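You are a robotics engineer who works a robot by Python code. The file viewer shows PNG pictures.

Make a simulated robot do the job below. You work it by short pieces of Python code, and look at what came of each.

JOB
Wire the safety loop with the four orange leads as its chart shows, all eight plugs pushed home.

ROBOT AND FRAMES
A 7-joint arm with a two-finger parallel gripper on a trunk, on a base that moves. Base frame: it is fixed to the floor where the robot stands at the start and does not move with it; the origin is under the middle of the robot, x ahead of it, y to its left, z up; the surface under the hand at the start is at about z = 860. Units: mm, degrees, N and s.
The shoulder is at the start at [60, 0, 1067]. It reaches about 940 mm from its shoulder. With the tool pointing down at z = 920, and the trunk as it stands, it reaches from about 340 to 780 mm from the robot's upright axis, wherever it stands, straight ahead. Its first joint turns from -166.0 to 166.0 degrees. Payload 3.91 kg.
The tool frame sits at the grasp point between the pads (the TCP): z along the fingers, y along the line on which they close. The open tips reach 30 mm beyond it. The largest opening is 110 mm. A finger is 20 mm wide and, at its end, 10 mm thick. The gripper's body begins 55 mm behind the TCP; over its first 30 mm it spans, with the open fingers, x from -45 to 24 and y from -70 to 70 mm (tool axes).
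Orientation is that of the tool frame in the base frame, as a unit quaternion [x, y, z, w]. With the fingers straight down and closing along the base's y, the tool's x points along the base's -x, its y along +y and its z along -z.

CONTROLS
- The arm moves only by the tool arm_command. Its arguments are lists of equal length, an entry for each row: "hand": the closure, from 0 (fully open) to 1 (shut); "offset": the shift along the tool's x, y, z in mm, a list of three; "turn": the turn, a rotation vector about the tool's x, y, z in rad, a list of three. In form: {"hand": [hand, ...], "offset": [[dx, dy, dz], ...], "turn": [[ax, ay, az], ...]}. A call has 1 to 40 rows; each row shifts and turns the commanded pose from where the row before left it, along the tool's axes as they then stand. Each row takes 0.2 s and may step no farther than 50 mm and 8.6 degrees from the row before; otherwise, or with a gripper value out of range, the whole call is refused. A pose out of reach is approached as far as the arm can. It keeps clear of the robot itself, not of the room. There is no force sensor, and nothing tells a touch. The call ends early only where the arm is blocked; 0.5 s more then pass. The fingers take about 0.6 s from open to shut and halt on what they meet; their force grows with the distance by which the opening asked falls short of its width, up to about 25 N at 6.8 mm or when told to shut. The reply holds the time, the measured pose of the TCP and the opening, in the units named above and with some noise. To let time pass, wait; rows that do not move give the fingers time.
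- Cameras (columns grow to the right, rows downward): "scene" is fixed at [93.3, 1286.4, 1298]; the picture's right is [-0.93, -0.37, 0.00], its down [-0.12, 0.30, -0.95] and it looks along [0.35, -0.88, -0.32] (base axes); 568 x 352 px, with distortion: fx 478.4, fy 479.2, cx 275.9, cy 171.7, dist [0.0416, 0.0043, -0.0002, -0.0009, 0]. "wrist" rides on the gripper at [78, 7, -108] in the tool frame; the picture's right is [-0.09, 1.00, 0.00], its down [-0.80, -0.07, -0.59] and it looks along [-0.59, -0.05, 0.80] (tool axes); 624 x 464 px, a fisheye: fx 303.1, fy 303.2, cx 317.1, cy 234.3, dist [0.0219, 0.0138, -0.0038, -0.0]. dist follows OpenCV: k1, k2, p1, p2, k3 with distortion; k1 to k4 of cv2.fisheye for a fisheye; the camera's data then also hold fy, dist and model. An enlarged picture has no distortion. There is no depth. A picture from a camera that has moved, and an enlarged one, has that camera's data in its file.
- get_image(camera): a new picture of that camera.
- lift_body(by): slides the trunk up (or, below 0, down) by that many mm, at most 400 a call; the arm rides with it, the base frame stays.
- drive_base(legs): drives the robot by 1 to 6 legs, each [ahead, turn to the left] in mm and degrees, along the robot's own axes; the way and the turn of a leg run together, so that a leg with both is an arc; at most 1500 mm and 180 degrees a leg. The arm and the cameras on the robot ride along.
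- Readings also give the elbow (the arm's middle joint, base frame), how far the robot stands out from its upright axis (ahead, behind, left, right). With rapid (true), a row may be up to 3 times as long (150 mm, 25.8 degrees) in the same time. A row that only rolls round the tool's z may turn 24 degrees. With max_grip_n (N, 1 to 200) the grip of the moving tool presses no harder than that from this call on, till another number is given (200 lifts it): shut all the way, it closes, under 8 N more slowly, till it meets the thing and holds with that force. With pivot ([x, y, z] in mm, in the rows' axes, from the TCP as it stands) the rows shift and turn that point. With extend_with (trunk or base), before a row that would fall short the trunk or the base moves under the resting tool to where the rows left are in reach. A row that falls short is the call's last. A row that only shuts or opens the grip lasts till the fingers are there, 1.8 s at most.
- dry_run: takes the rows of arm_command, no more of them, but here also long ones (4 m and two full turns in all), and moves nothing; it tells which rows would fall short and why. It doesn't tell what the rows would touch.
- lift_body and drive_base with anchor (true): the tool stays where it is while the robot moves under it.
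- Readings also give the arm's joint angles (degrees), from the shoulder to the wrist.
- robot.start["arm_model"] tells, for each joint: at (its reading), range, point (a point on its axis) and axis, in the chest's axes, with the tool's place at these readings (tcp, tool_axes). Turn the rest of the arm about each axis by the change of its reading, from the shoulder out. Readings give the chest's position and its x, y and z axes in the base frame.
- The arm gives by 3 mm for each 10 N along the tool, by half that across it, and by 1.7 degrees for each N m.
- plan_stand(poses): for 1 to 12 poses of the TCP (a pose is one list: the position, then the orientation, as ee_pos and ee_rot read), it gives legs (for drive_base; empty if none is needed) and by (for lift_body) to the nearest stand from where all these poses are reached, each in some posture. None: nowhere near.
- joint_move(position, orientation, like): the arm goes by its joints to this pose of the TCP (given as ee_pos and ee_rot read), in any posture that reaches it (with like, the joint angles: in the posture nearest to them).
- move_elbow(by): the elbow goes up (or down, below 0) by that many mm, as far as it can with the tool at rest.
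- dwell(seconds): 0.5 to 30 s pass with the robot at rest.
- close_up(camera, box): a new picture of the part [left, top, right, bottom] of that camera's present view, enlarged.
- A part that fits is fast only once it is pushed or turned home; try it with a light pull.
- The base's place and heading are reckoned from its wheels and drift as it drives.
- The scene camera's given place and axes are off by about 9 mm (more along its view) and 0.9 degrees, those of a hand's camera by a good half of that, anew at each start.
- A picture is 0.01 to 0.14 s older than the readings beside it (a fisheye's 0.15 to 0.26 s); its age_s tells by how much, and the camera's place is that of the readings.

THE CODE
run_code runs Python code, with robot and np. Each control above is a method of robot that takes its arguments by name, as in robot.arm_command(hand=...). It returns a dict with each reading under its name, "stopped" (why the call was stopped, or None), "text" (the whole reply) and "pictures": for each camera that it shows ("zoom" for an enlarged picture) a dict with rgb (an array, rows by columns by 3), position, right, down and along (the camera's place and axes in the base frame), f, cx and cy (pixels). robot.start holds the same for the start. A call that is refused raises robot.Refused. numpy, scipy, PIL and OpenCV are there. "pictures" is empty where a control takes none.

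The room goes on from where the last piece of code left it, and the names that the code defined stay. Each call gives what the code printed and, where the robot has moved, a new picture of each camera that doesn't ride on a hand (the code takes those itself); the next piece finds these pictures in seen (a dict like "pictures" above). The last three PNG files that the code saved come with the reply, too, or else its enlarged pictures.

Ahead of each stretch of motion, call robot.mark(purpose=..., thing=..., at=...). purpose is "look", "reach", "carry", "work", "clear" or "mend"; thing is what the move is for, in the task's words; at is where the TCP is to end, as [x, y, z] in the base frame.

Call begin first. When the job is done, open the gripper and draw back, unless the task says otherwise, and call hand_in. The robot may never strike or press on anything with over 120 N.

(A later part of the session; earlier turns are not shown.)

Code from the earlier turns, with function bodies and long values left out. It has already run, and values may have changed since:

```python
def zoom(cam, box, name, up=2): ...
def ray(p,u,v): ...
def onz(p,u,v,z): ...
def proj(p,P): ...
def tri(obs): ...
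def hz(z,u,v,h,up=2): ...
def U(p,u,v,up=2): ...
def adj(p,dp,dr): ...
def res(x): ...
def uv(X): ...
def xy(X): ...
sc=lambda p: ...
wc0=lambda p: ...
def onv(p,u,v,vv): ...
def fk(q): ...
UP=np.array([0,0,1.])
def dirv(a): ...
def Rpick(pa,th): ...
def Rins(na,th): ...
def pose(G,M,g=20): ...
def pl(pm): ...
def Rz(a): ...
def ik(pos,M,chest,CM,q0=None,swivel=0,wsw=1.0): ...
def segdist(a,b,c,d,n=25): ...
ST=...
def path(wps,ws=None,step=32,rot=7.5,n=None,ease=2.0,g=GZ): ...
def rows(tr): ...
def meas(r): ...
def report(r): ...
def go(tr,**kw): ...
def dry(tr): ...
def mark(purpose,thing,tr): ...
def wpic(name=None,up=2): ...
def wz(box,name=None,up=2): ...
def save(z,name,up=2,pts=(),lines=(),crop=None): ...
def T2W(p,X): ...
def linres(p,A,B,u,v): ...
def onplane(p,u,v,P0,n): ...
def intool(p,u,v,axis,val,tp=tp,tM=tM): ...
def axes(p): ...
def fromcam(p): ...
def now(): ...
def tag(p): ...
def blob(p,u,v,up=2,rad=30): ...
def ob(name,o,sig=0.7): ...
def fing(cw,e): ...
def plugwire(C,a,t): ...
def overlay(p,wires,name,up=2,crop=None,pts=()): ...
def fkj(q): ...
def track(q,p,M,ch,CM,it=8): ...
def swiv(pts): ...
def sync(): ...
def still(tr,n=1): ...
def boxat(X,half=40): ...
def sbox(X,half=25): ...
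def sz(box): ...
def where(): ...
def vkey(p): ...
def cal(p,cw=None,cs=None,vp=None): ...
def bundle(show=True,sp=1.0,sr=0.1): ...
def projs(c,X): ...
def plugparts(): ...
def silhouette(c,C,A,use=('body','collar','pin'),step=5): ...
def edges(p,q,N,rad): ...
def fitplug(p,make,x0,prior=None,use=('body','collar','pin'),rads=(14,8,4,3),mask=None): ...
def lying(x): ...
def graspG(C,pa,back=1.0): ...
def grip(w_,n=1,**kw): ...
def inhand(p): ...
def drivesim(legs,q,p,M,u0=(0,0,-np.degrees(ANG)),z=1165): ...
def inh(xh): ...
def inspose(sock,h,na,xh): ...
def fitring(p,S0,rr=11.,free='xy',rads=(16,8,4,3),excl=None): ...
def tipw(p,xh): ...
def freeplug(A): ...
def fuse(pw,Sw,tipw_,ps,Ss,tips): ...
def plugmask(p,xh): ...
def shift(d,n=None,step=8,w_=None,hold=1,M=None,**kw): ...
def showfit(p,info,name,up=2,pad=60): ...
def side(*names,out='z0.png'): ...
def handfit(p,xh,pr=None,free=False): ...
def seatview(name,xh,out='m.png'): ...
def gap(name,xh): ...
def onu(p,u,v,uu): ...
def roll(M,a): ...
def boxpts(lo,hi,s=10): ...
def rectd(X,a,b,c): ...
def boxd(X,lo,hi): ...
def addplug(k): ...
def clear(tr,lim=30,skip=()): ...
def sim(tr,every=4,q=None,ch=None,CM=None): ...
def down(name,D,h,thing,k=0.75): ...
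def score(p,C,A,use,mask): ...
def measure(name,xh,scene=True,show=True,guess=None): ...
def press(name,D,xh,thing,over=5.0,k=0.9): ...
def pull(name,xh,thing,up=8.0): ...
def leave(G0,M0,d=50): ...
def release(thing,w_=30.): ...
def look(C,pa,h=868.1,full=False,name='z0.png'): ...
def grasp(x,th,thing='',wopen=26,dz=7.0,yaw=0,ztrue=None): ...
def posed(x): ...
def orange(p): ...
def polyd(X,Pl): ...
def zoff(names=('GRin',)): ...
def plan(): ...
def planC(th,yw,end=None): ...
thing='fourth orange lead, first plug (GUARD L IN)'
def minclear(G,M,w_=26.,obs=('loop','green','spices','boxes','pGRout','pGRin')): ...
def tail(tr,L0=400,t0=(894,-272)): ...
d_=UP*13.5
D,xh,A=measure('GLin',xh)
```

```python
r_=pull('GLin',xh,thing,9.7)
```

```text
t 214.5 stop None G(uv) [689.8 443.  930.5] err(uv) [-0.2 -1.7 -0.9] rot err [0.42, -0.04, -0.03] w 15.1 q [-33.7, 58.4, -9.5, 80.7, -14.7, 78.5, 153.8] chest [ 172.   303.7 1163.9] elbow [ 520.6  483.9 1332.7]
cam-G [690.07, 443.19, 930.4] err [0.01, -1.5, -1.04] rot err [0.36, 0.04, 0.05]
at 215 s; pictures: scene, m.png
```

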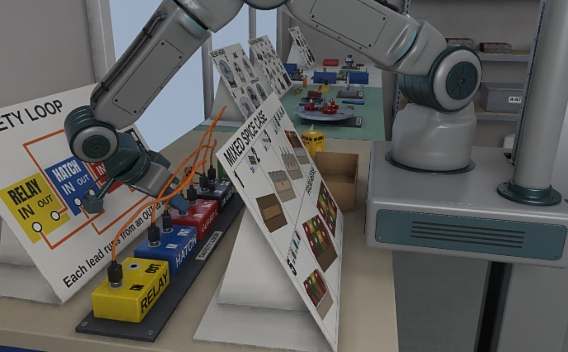

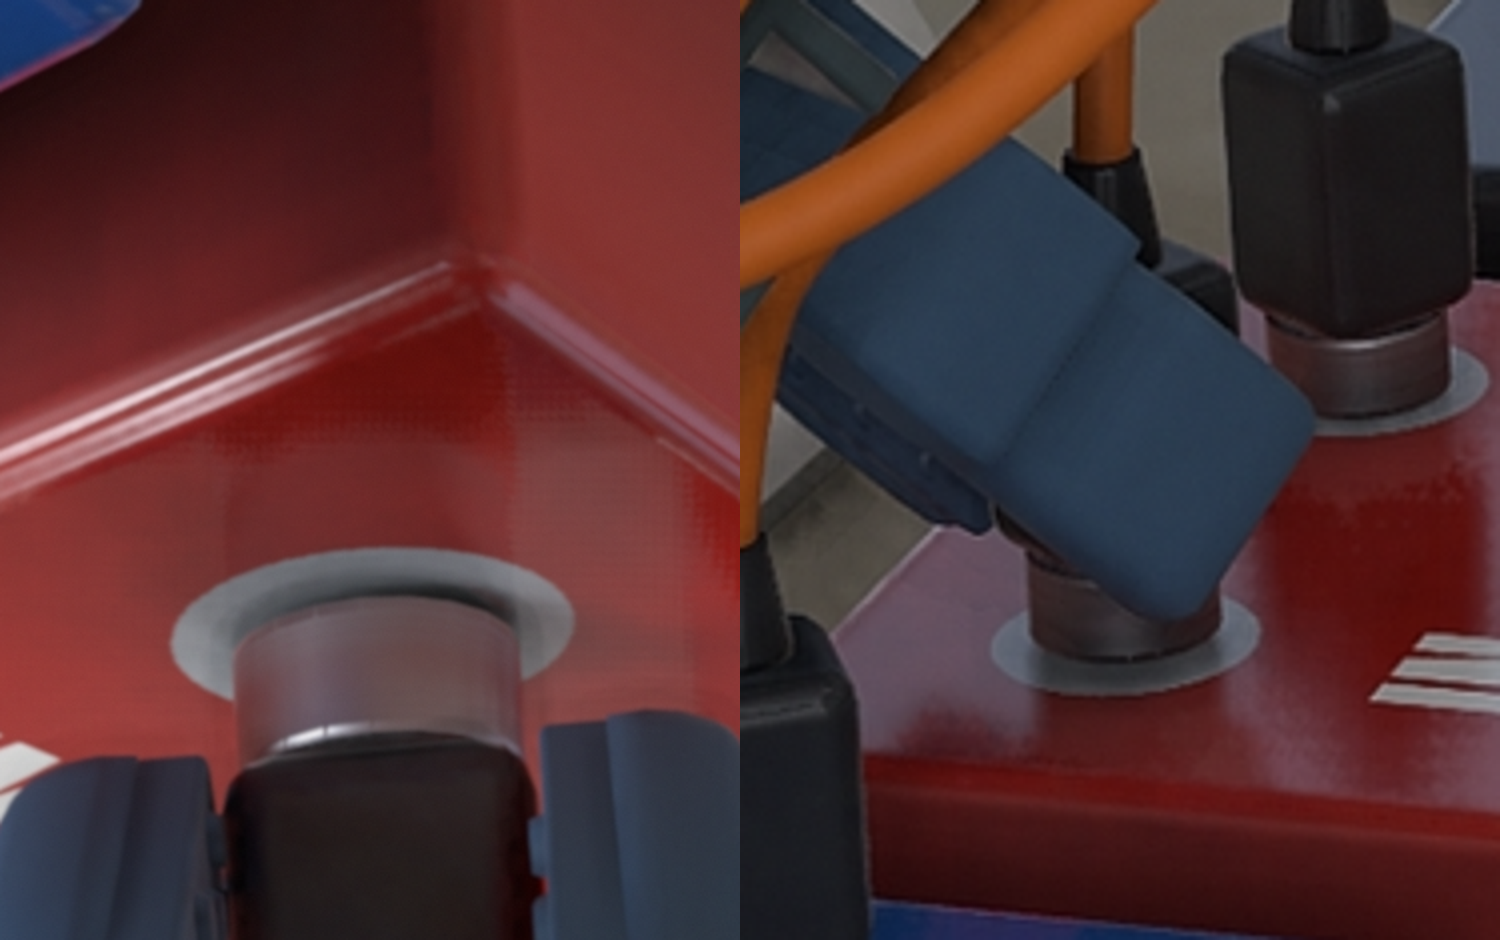

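```python
r_=pull('GLin',xh,thing,2.2)
```

```text
t 215.6 stop None G(uv) [690.4 442.5 932.8] err(uv) [ 0.4 -2.2 -0.8] rot err [0.42, -0.04, -0.03] w 15.1 q [-33.7, 58.2, -9.5, 80.7, -14.7, 78.6, 153.8] chest [ 172.   303.8 1164. ] elbow [ 523.   482.2 1332.3]
cam-G [688.71, 442.57, 932.87] err [-1.35, -2.08, -0.79] rot err [0.21, 0.01, 0.03]
at 216 s; pictures: scene, m.png
```

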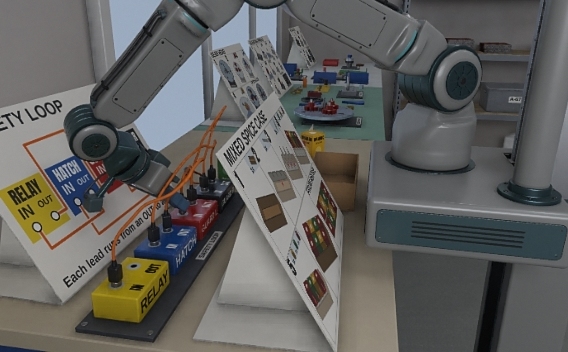

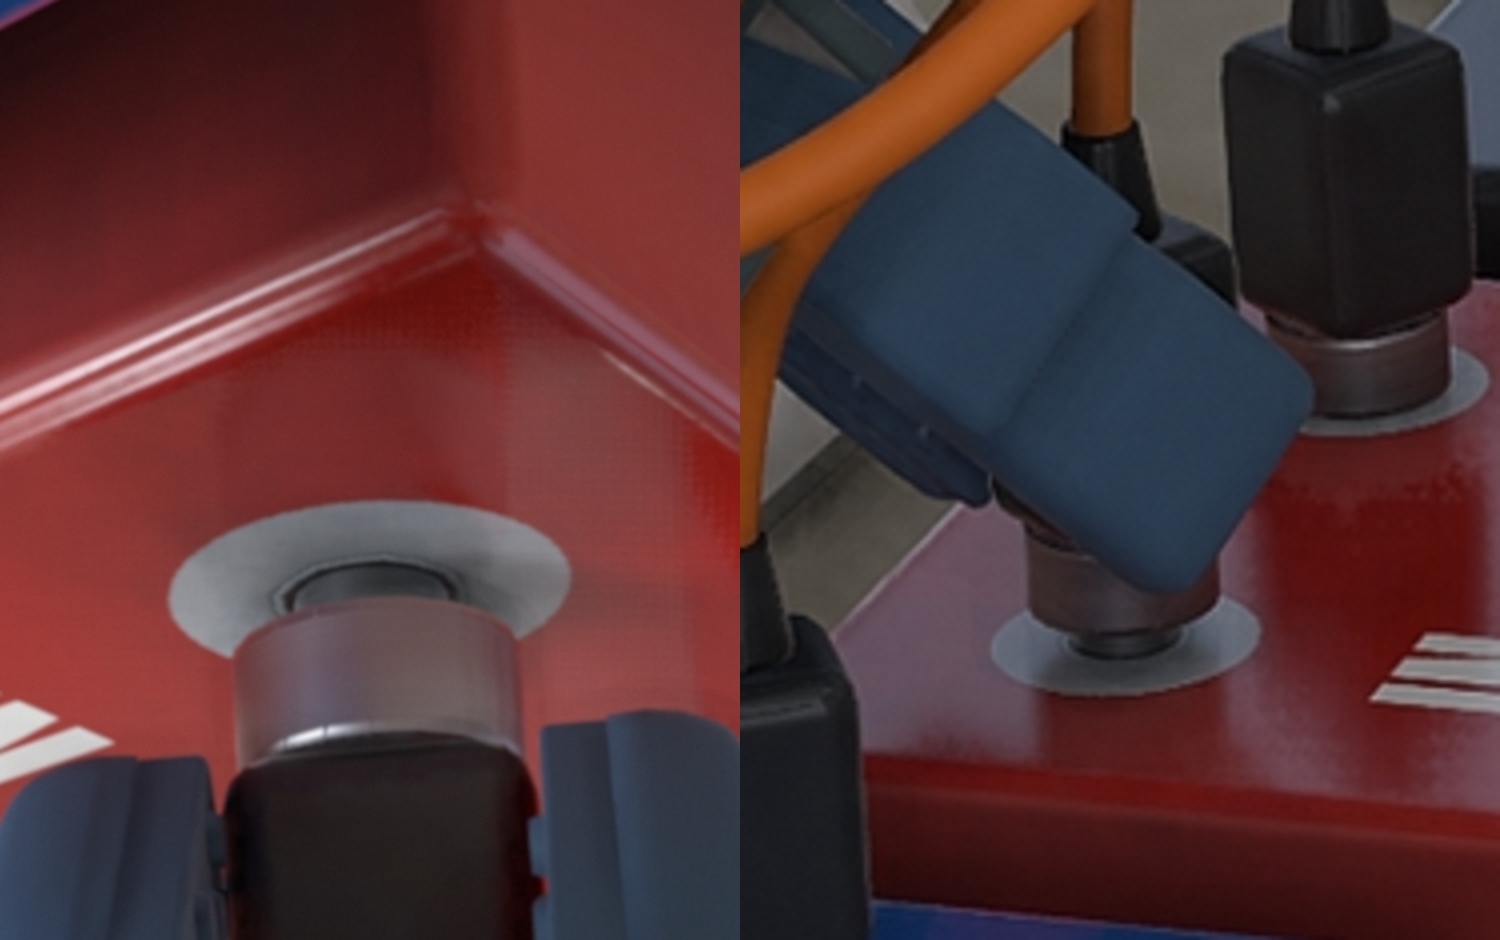

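```python
sync(); d_=UP*27
robot.mark(purpose='mend',thing=thing,at=[float(a) for a in ST['p']+d_]); shift(d_,step=7,hold=2); where()
D,xh,A=measure('GLin',xh); zoom('scene',[100,140,230,270],'z1.png');
```

```text
t 217.3 stop None G(uv) [689.5 444.4 961.5] err(uv) [0.8 1.8 1.7] rot err [0.21, -0.05, -0.05] w 15.1 q [-33.2, 55.2, -8.7, 81.1, -15.6, 81.2, 153.5] chest [ 171.3  303.  1165.1] elbow [ 518.   477.8 1349.1]
cam-G [690.67, 443.2, 962.49] err [1.99, 0.6, 2.63] rot err [0.07, 0.05, -0.07]
hand [-3.33, -0.0, 25.33, 47.12, 0.17, 0.0] axis [-0.1, -0.0] D wrist [1.29, 0.94, 21.97] by size [1.16, 0.75, 21.82] rms 0.37 0.25
fused [0.87, 0.32, 21.65] t0 -1.2 t -0.1 res 0.8 rms 0.23
at 217 s; pictures: scene, m.png, z1.png
```

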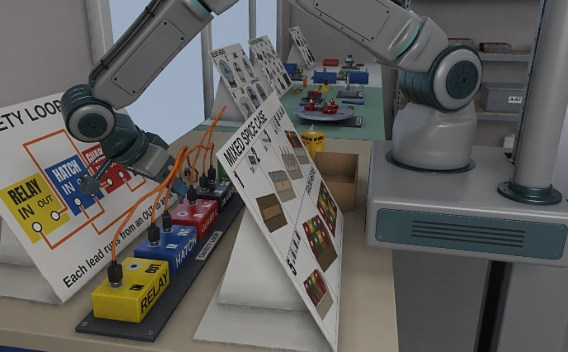

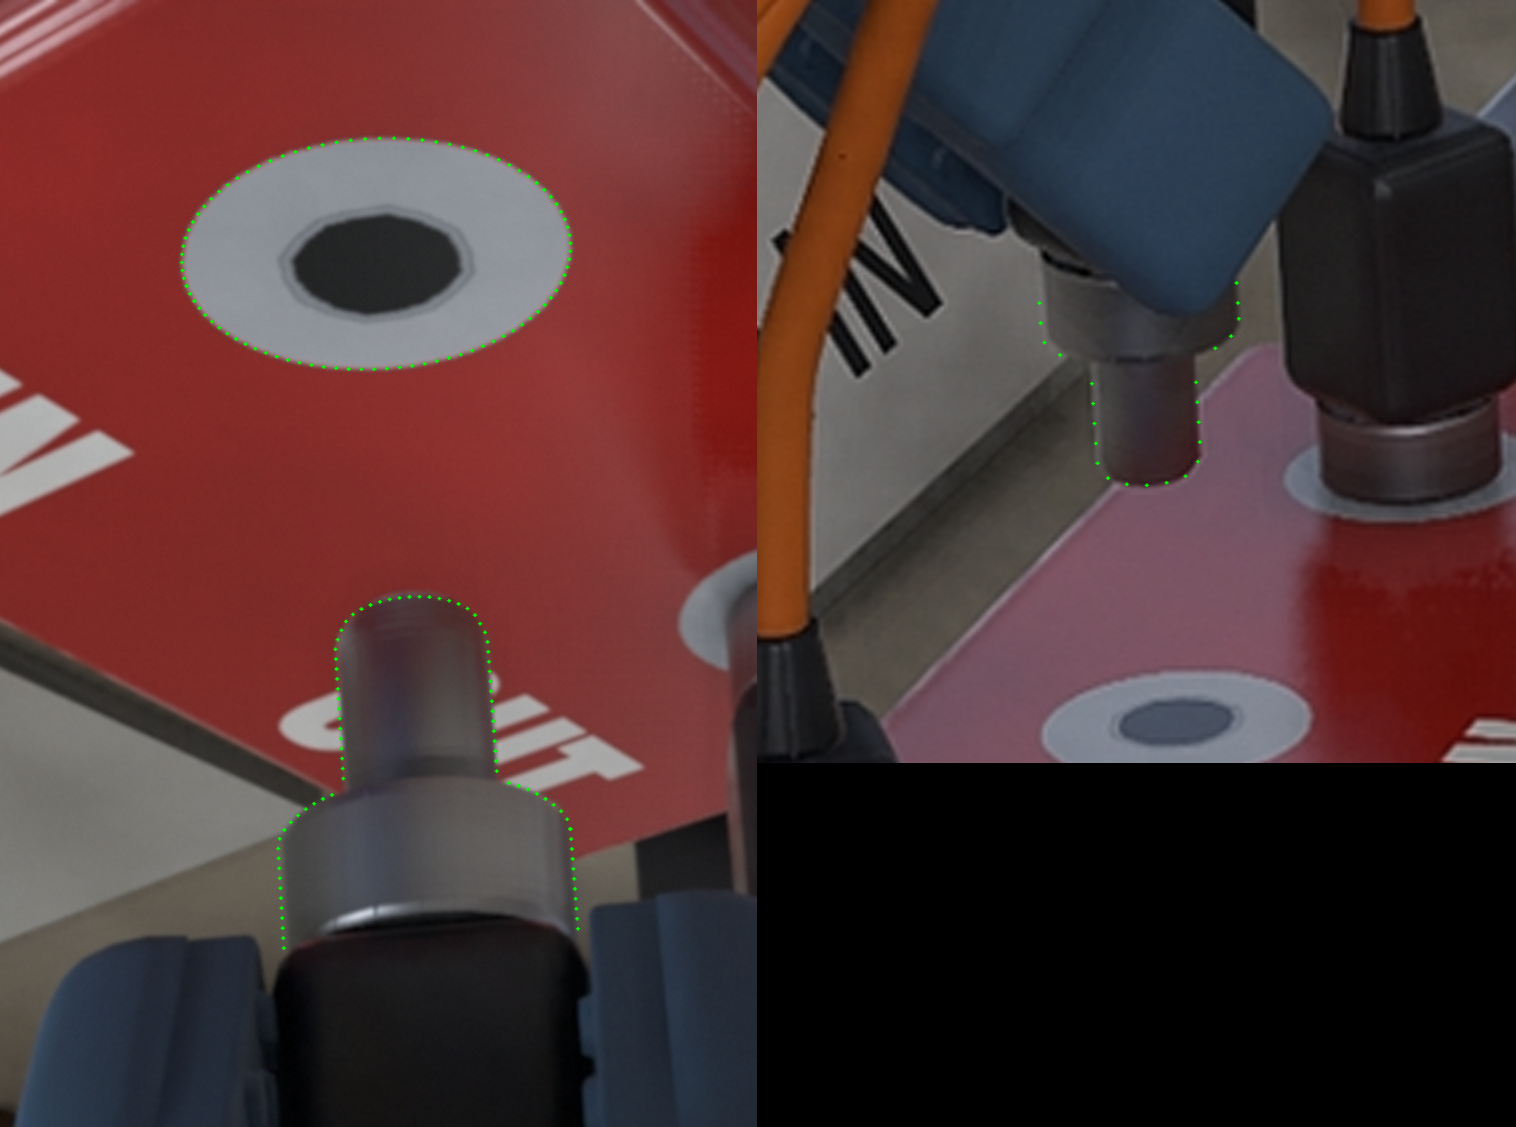

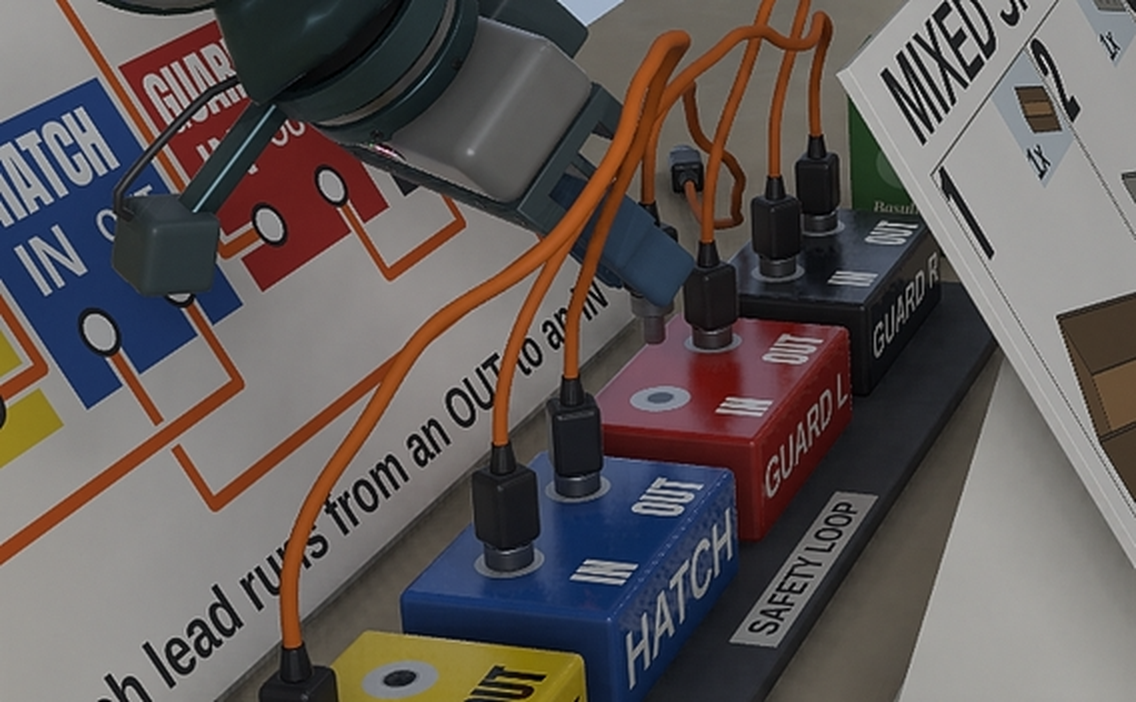

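```python
down('GLin',D,2.5,thing,k=.5)
D,xh,A=measure('GLin',xh)
```

```text
t 218.8 stop None G(uv) [689.9 443.6 941.6] err(uv) [-0.3  0.5 -1.8] rot err [0.05, 0.1, -0.03] w 15.1 q [-33.3, 57.2, -8.7, 80.8, -15.3, 79.6, 154.0] chest [ 171.5  303.1 1165.1] elbow [ 521.8  479.7 1339. ]
cam-G [689.3, 443.97, 943.15] err [-0.92, 0.9, -0.17] rot err [0.1, 0.06, -0.02]
hand [-3.25, -0.08, 25.41, 47.12, 0.0, 0.0] axis [-0.0, -0.0] D wrist [-0.36, 0.81, 2.51] by size [-0.27, 0.95, 2.6] rms 0.42 0.24
fused [-0.55, 0.58, 2.2] t0 -0.5 t -0.3 res 1.8 rms 0.29
at 219 s; pictures: scene, m.png
```

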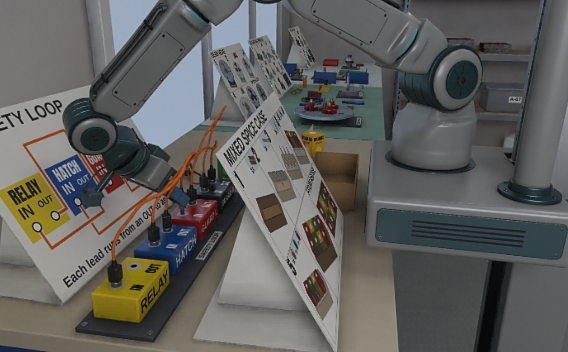

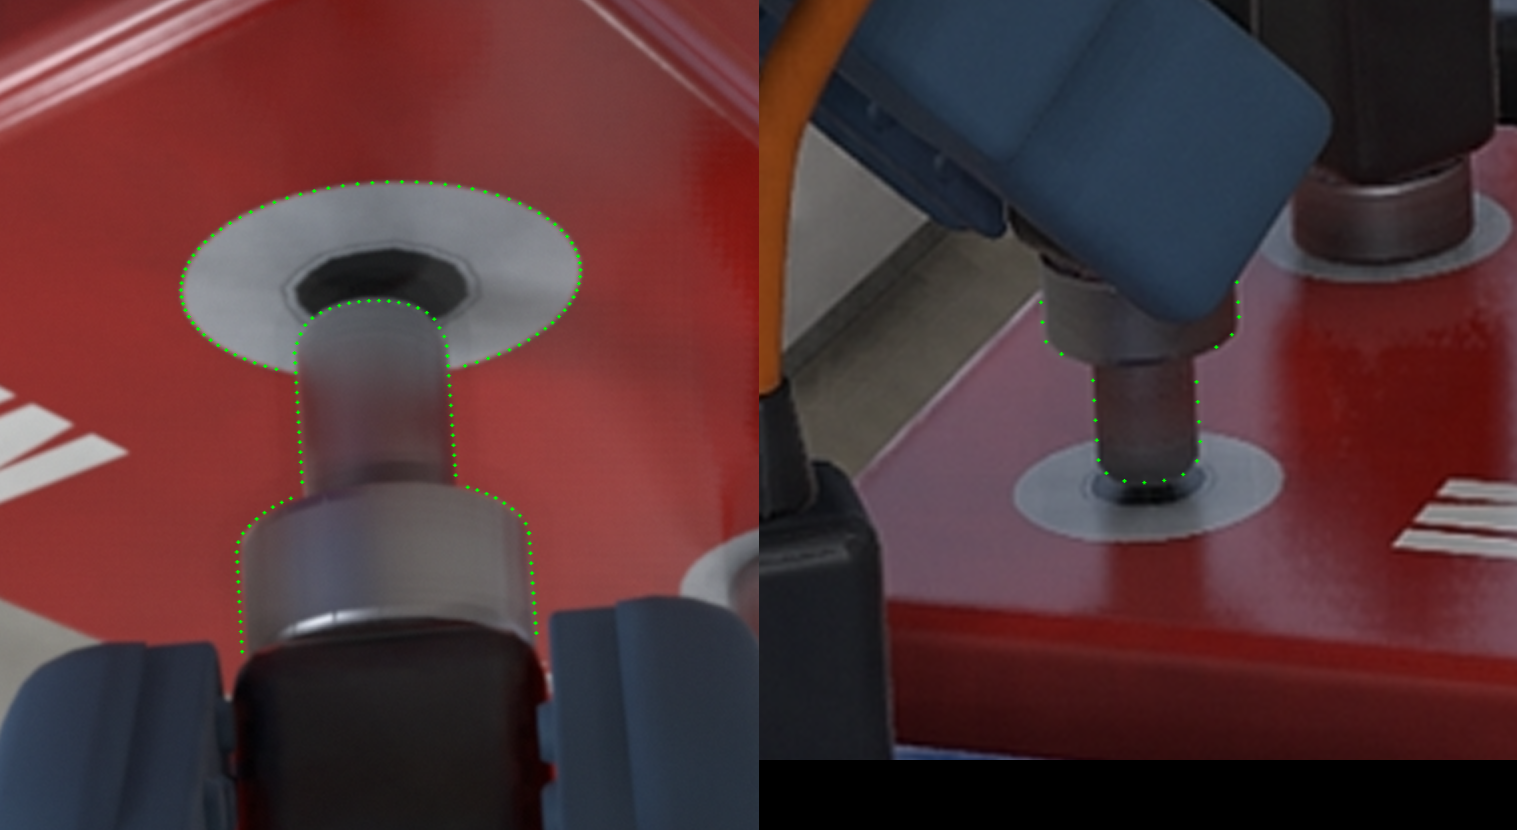

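```python
r_=press('GLin',D,xh,thing,over=8.0,k=.8)
```

```text
t 220.7 stop None G(uv) [690.5 444.2 929.1] err(uv) [0.8 0.9 7.8] rot err [-0.61, 0.3, -0.12] w 15.1 q [-33.3, 59.5, -8.9, 79.3, -15.2, 79.6, 154.2] chest [ 170.8  303.2 1165.6] elbow [ 527.6  481.8 1326.7]
cam-G [688.84, 442.23, 928.71] err [-0.82, -1.06, 7.32] rot err [-0.84, 0.28, -0.01]
at 221 s; pictures: scene, m.png
```

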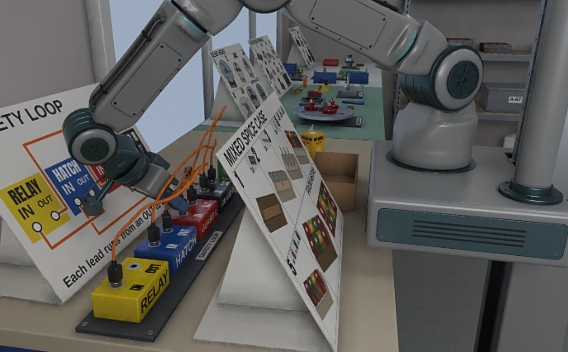

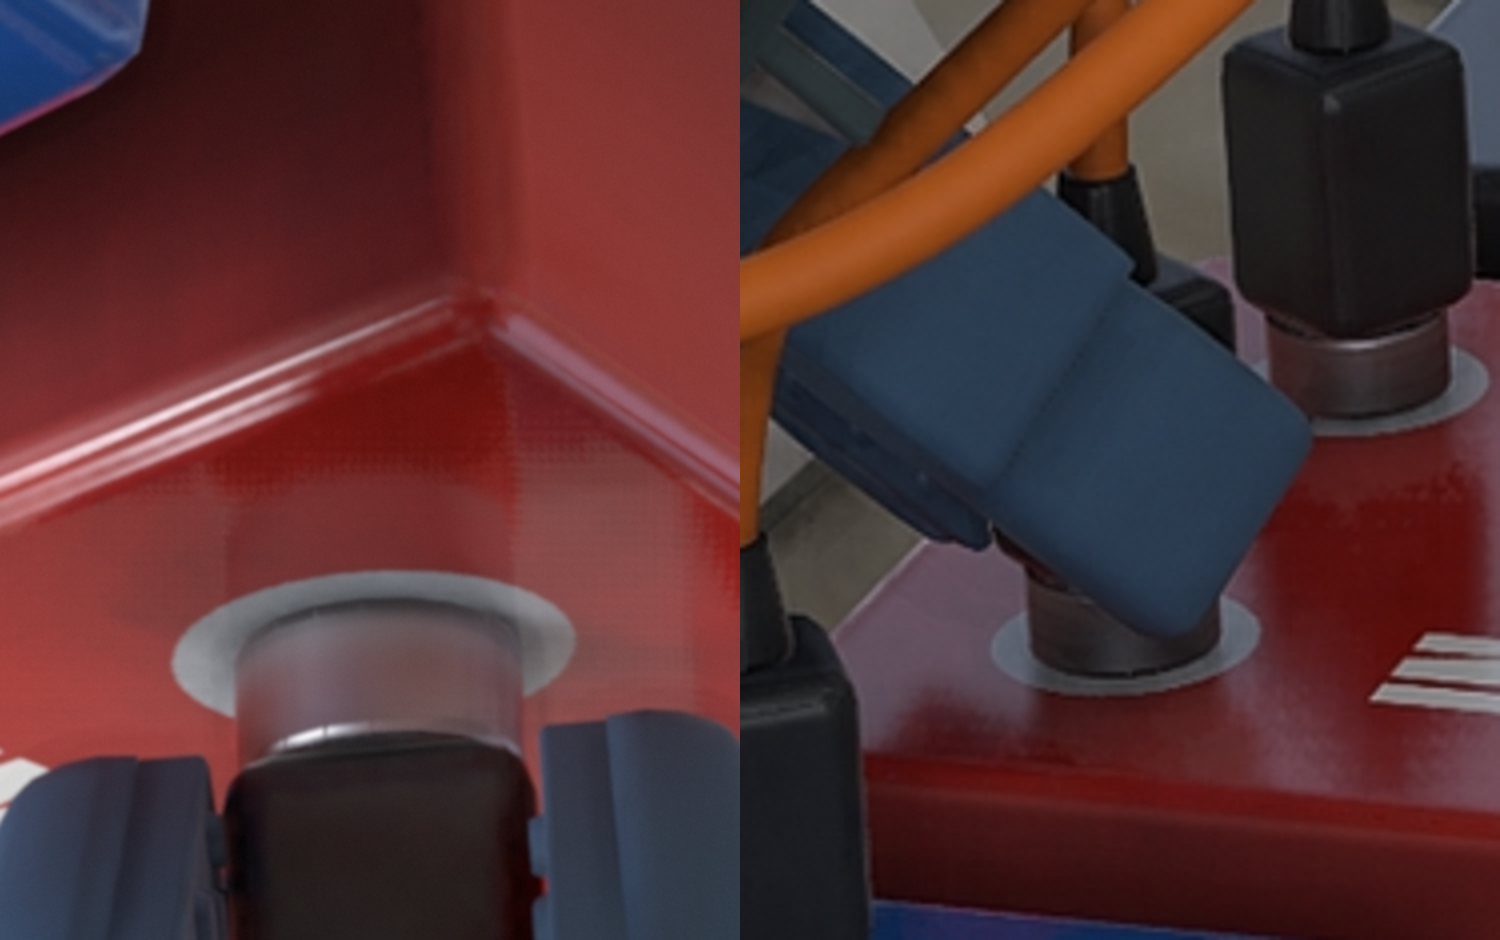

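```python
r_=pull('GLin',xh,thing,10.3)
```

```text
t 221.8 stop None G(uv) [691.  443.3 928.3] err(uv) [ 1.3 -0.3 -3.1] rot err [0.23, 0.04, 0.03] w 15.1 q [-33.2, 58.5, -8.9, 80.6, -14.9, 78.4, 154.0] chest [ 172.6  302.8 1165. ] elbow [ 525.5  480.3 1330.3]
cam-G [690.02, 442.48, 929.14] err [0.26, -1.09, -2.28] rot err [0.25, -0.07, -0.0]
at 222 s; pictures: scene, m.png
```

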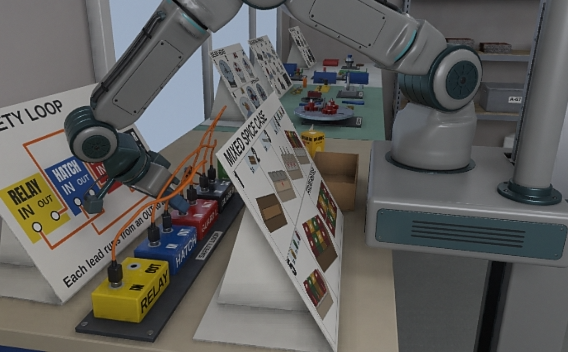

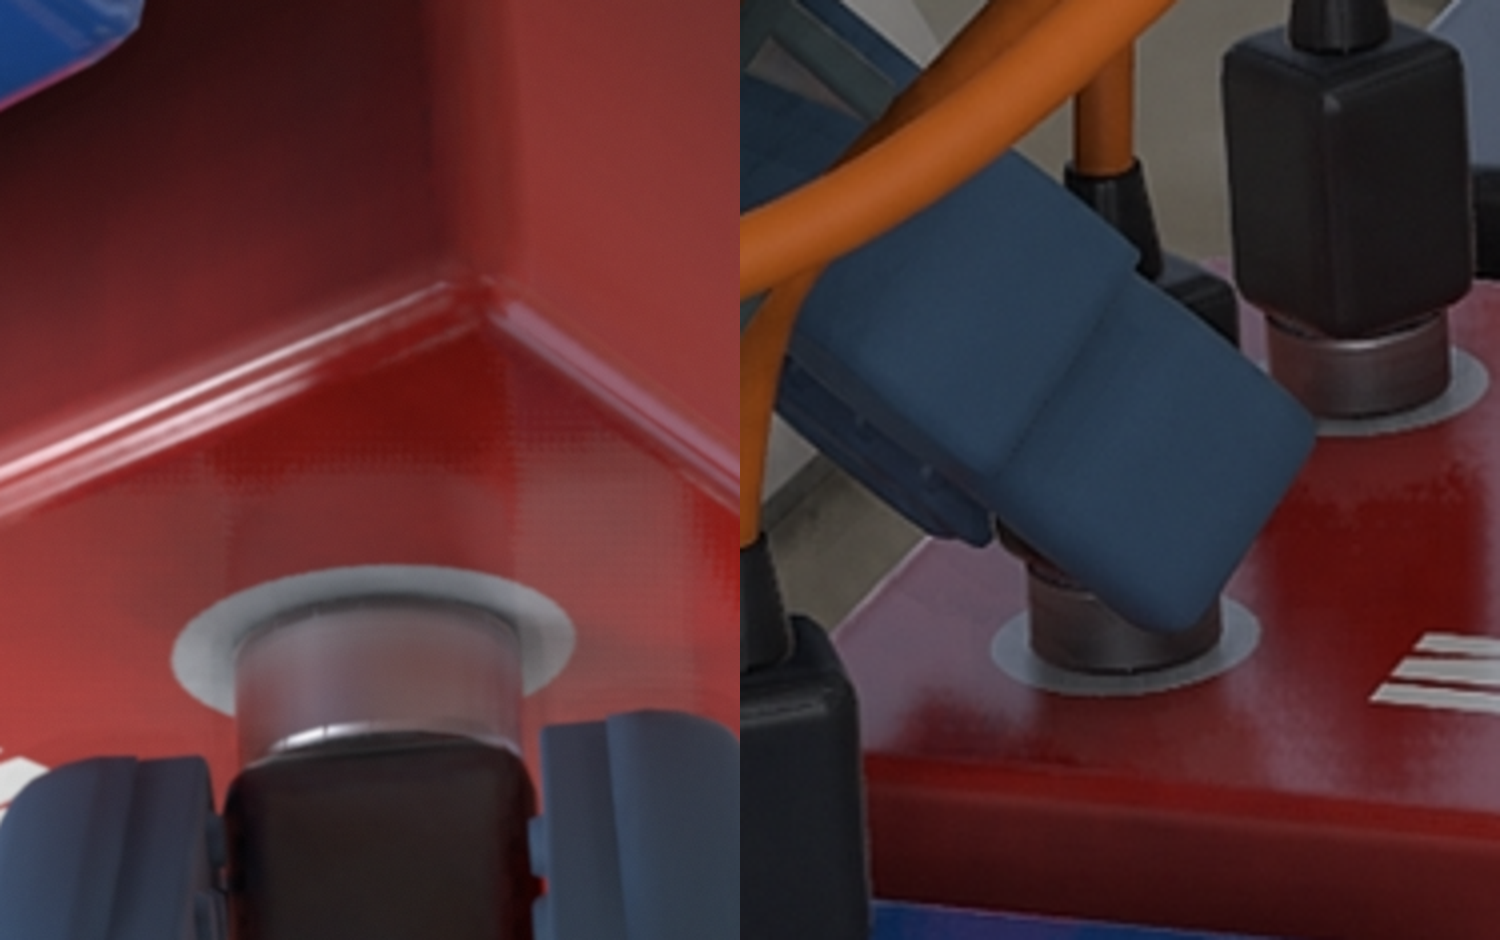

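```python
r_=pull('GLin',xh,thing,2.0)
```

```text
t 222.9 stop None G(uv) [690.3 442.  931.2] err(uv) [ 0.6 -1.6 -2.2] rot err [0.24, 0.17, -0.12] w 15.1 q [-33.2, 58.5, -8.9, 80.5, -14.8, 78.6, 153.9] chest [ 172.6  302.8 1165.1] elbow [ 523.8  482.9 1332.1]
cam-G [689.06, 443.38, 931.1] err [-0.63, -0.18, -2.36] rot err [0.17, 0.15, -0.08]
at 223 s; pictures: scene, m.png
```

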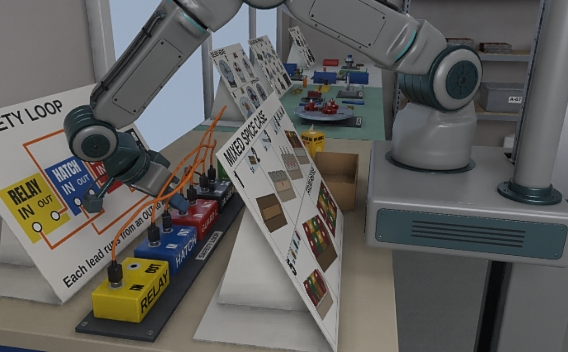

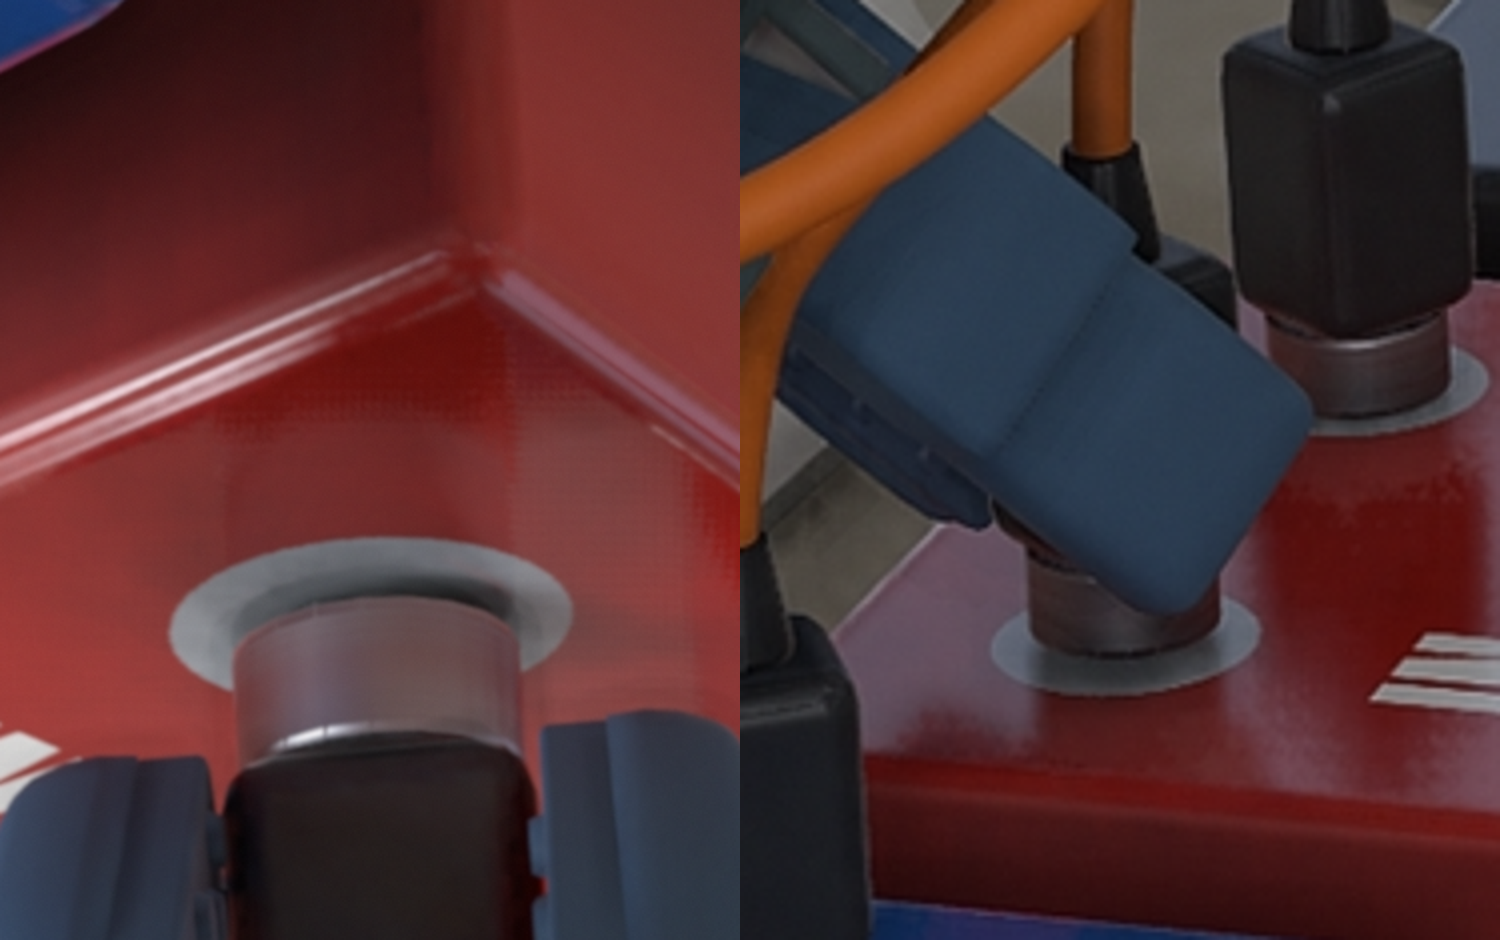

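```python
sync(); d_=UP*19
robot.mark(purpose='mend',thing=thing,at=[float(a) for a in ST['p']+d_]); shift(d_,step=7,hold=2); where()
D,xh,A=measure('GLin',xh)
# how the HATCH OUT plug stands with its cable bent by the hand
pH=zoom('scene',[140,200,180,250],'z1.png')
```

```text
t 224.4 stop None G(uv) [689.9 442.5 952.3] err(uv) [ 0.8 -0.9  2.2] rot err [-0.14, -0.31, 0.11] w 15.1 q [-33.5, 56.4, -9.3, 80.8, -15.1, 80.3, 153.3] chest [ 172.3  302.5 1165.2] elbow [ 516.8  479.  1342.5]
cam-G [690.35, 443.65, 952.74] err [1.23, 0.33, 2.62] rot err [-0.2, -0.2, 0.06]
hand [-3.29, 0.01, 25.37, 47.12, 0.26, 0.0] axis [-0.2, 0.1] D wrist [2.13, 1.31, 12.15] by size [1.45, 0.34, 11.45] rms 0.40 0.49
fused [1.14, -0.1, 11.23] t0 -2.0 t -1.1 res 0.9 rms 0.22
at 224 s; pictures: scene, m.png, z1.png
```

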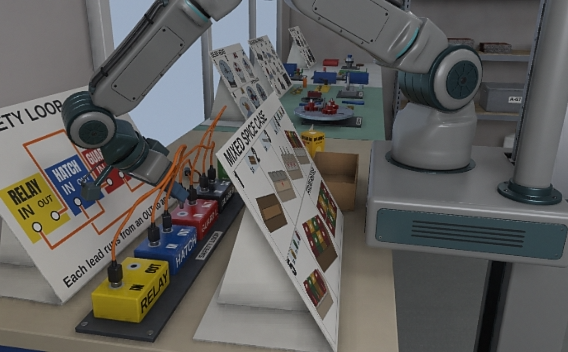

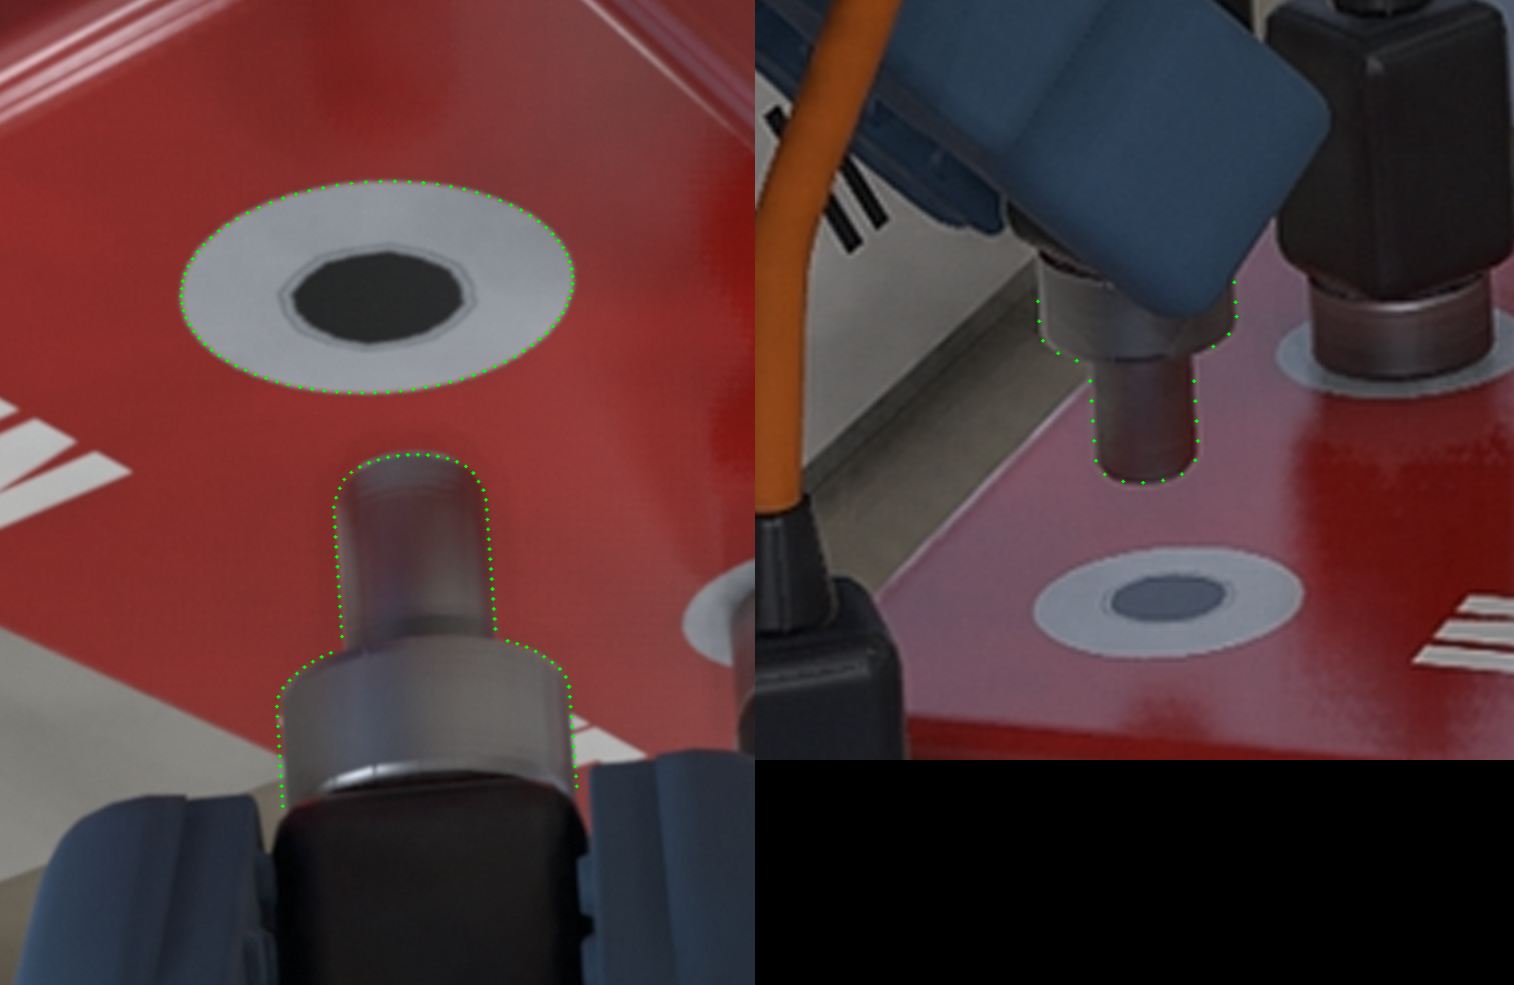

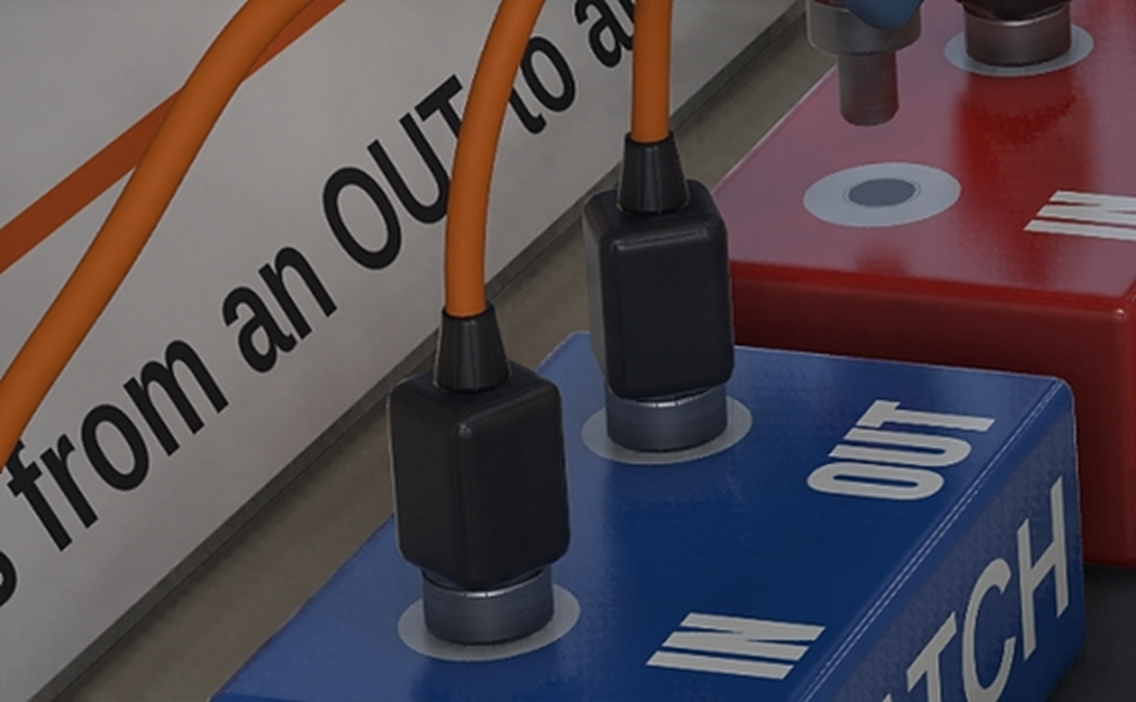

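```python
sync(); M=ST['M']; lat=np.r_[-.6*D[:2],0]; P0=ST['p']+lat; H0=D[2]
zs_=[4,H0-2,H0,H0+2.5,H0+5.5,H0+8.1,H0+8.1,H0+8.1]
tr=[(P0-UP*a,M,0.) for a in zs_]; mark('work',thing,tr); go(tr); where(); r_=seatview('GLin',xh)
```

```text
t 226.1 stop None G(uv) [689.7 443.6 934.7] err(uv) [ 0.  -0.1  1.2] rot err [-0.04, 0.12, 0.06] w 15.1 q [-33.5, 58.3, -9.3, 80.4, -14.8, 79.1, 153.6] chest [ 171.   303.  1165.1] elbow [ 526.9  480.4 1332.4]
cam-G [689.5, 442.73, 934.47] err [-0.12, -0.98, 1.03] rot err [-0.03, 0.19, 0.03]
at 226 s; pictures: scene, m.png
```

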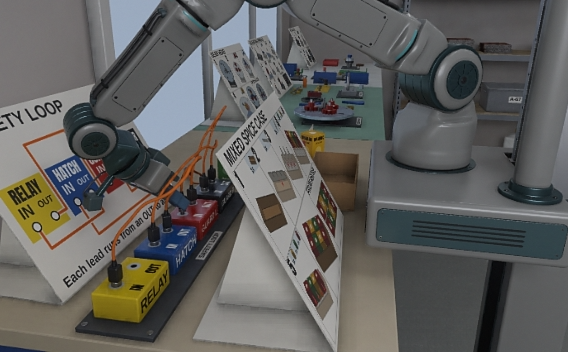

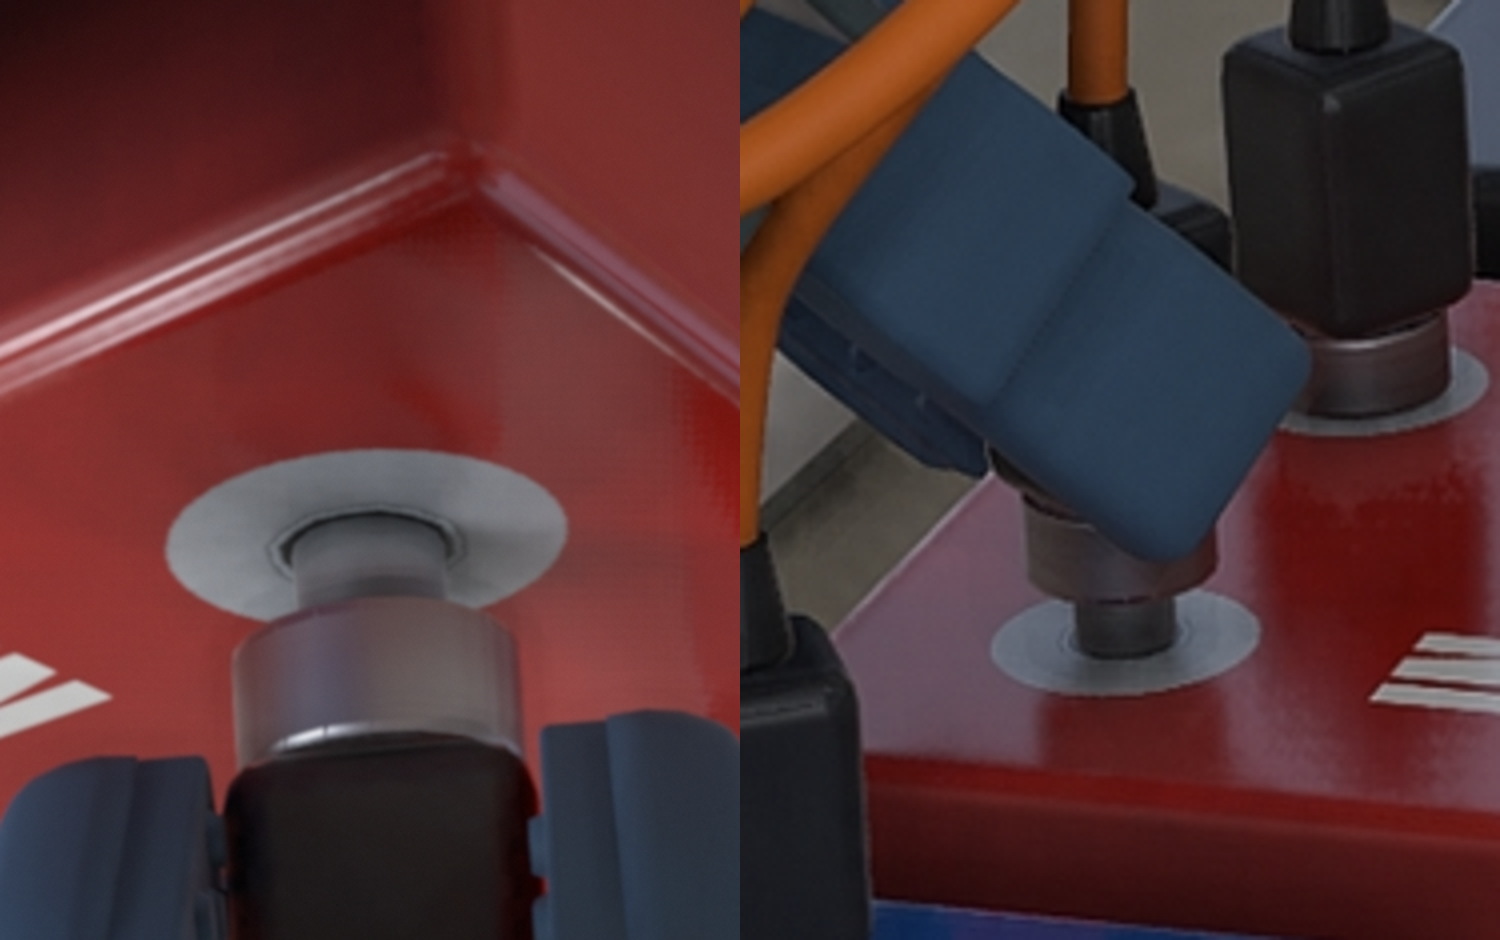

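```python
tr=[(P0-UP*a,M,0.) for a in [H0+11,H0+14,H0+16.5,H0+17.8,H0+17.8,H0+17.8]]; mark('work',thing,tr); go(tr); where(); r1=seatview('GLin',xh,'m1.png')
r_=pull('GLin',xh,thing,7.4)
```

```text
t 227.4 stop None G(uv) [689.9 443.8 928.4] err(uv) [0.3 0.2 4.5] rot err [-0.52, 0.31, 0.07] w 15.1 q [-33.7, 59.3, -9.5, 79.6, -14.7, 79.3, 153.9] chest [ 170.4  302.7 1165.1] elbow [ 525.7  483.1 1327. ]
cam-G [688.75, 442.98, 928.75] err [-0.86, -0.6, 4.9] rot err [-0.57, 0.22, -0.03]
t 228.5 stop None G(uv) [689.8 443.6 928.6] err(uv) [ 0.1 -0.1 -2.6] rot err [0.07, 0.13, -0.03] w 15.1 q [-33.7, 58.7, -9.4, 80.5, -14.6, 78.4, 153.8] chest [ 171.9  303.7 1164.1] elbow [ 522.6  481.8 1332.3]
cam-G [688.81, 443.09, 928.95] err [-0.85, -0.63, -2.16] rot err [0.01, 0.01, -0.04]
at 229 s; pictures: scene, m1.png, m.png
```

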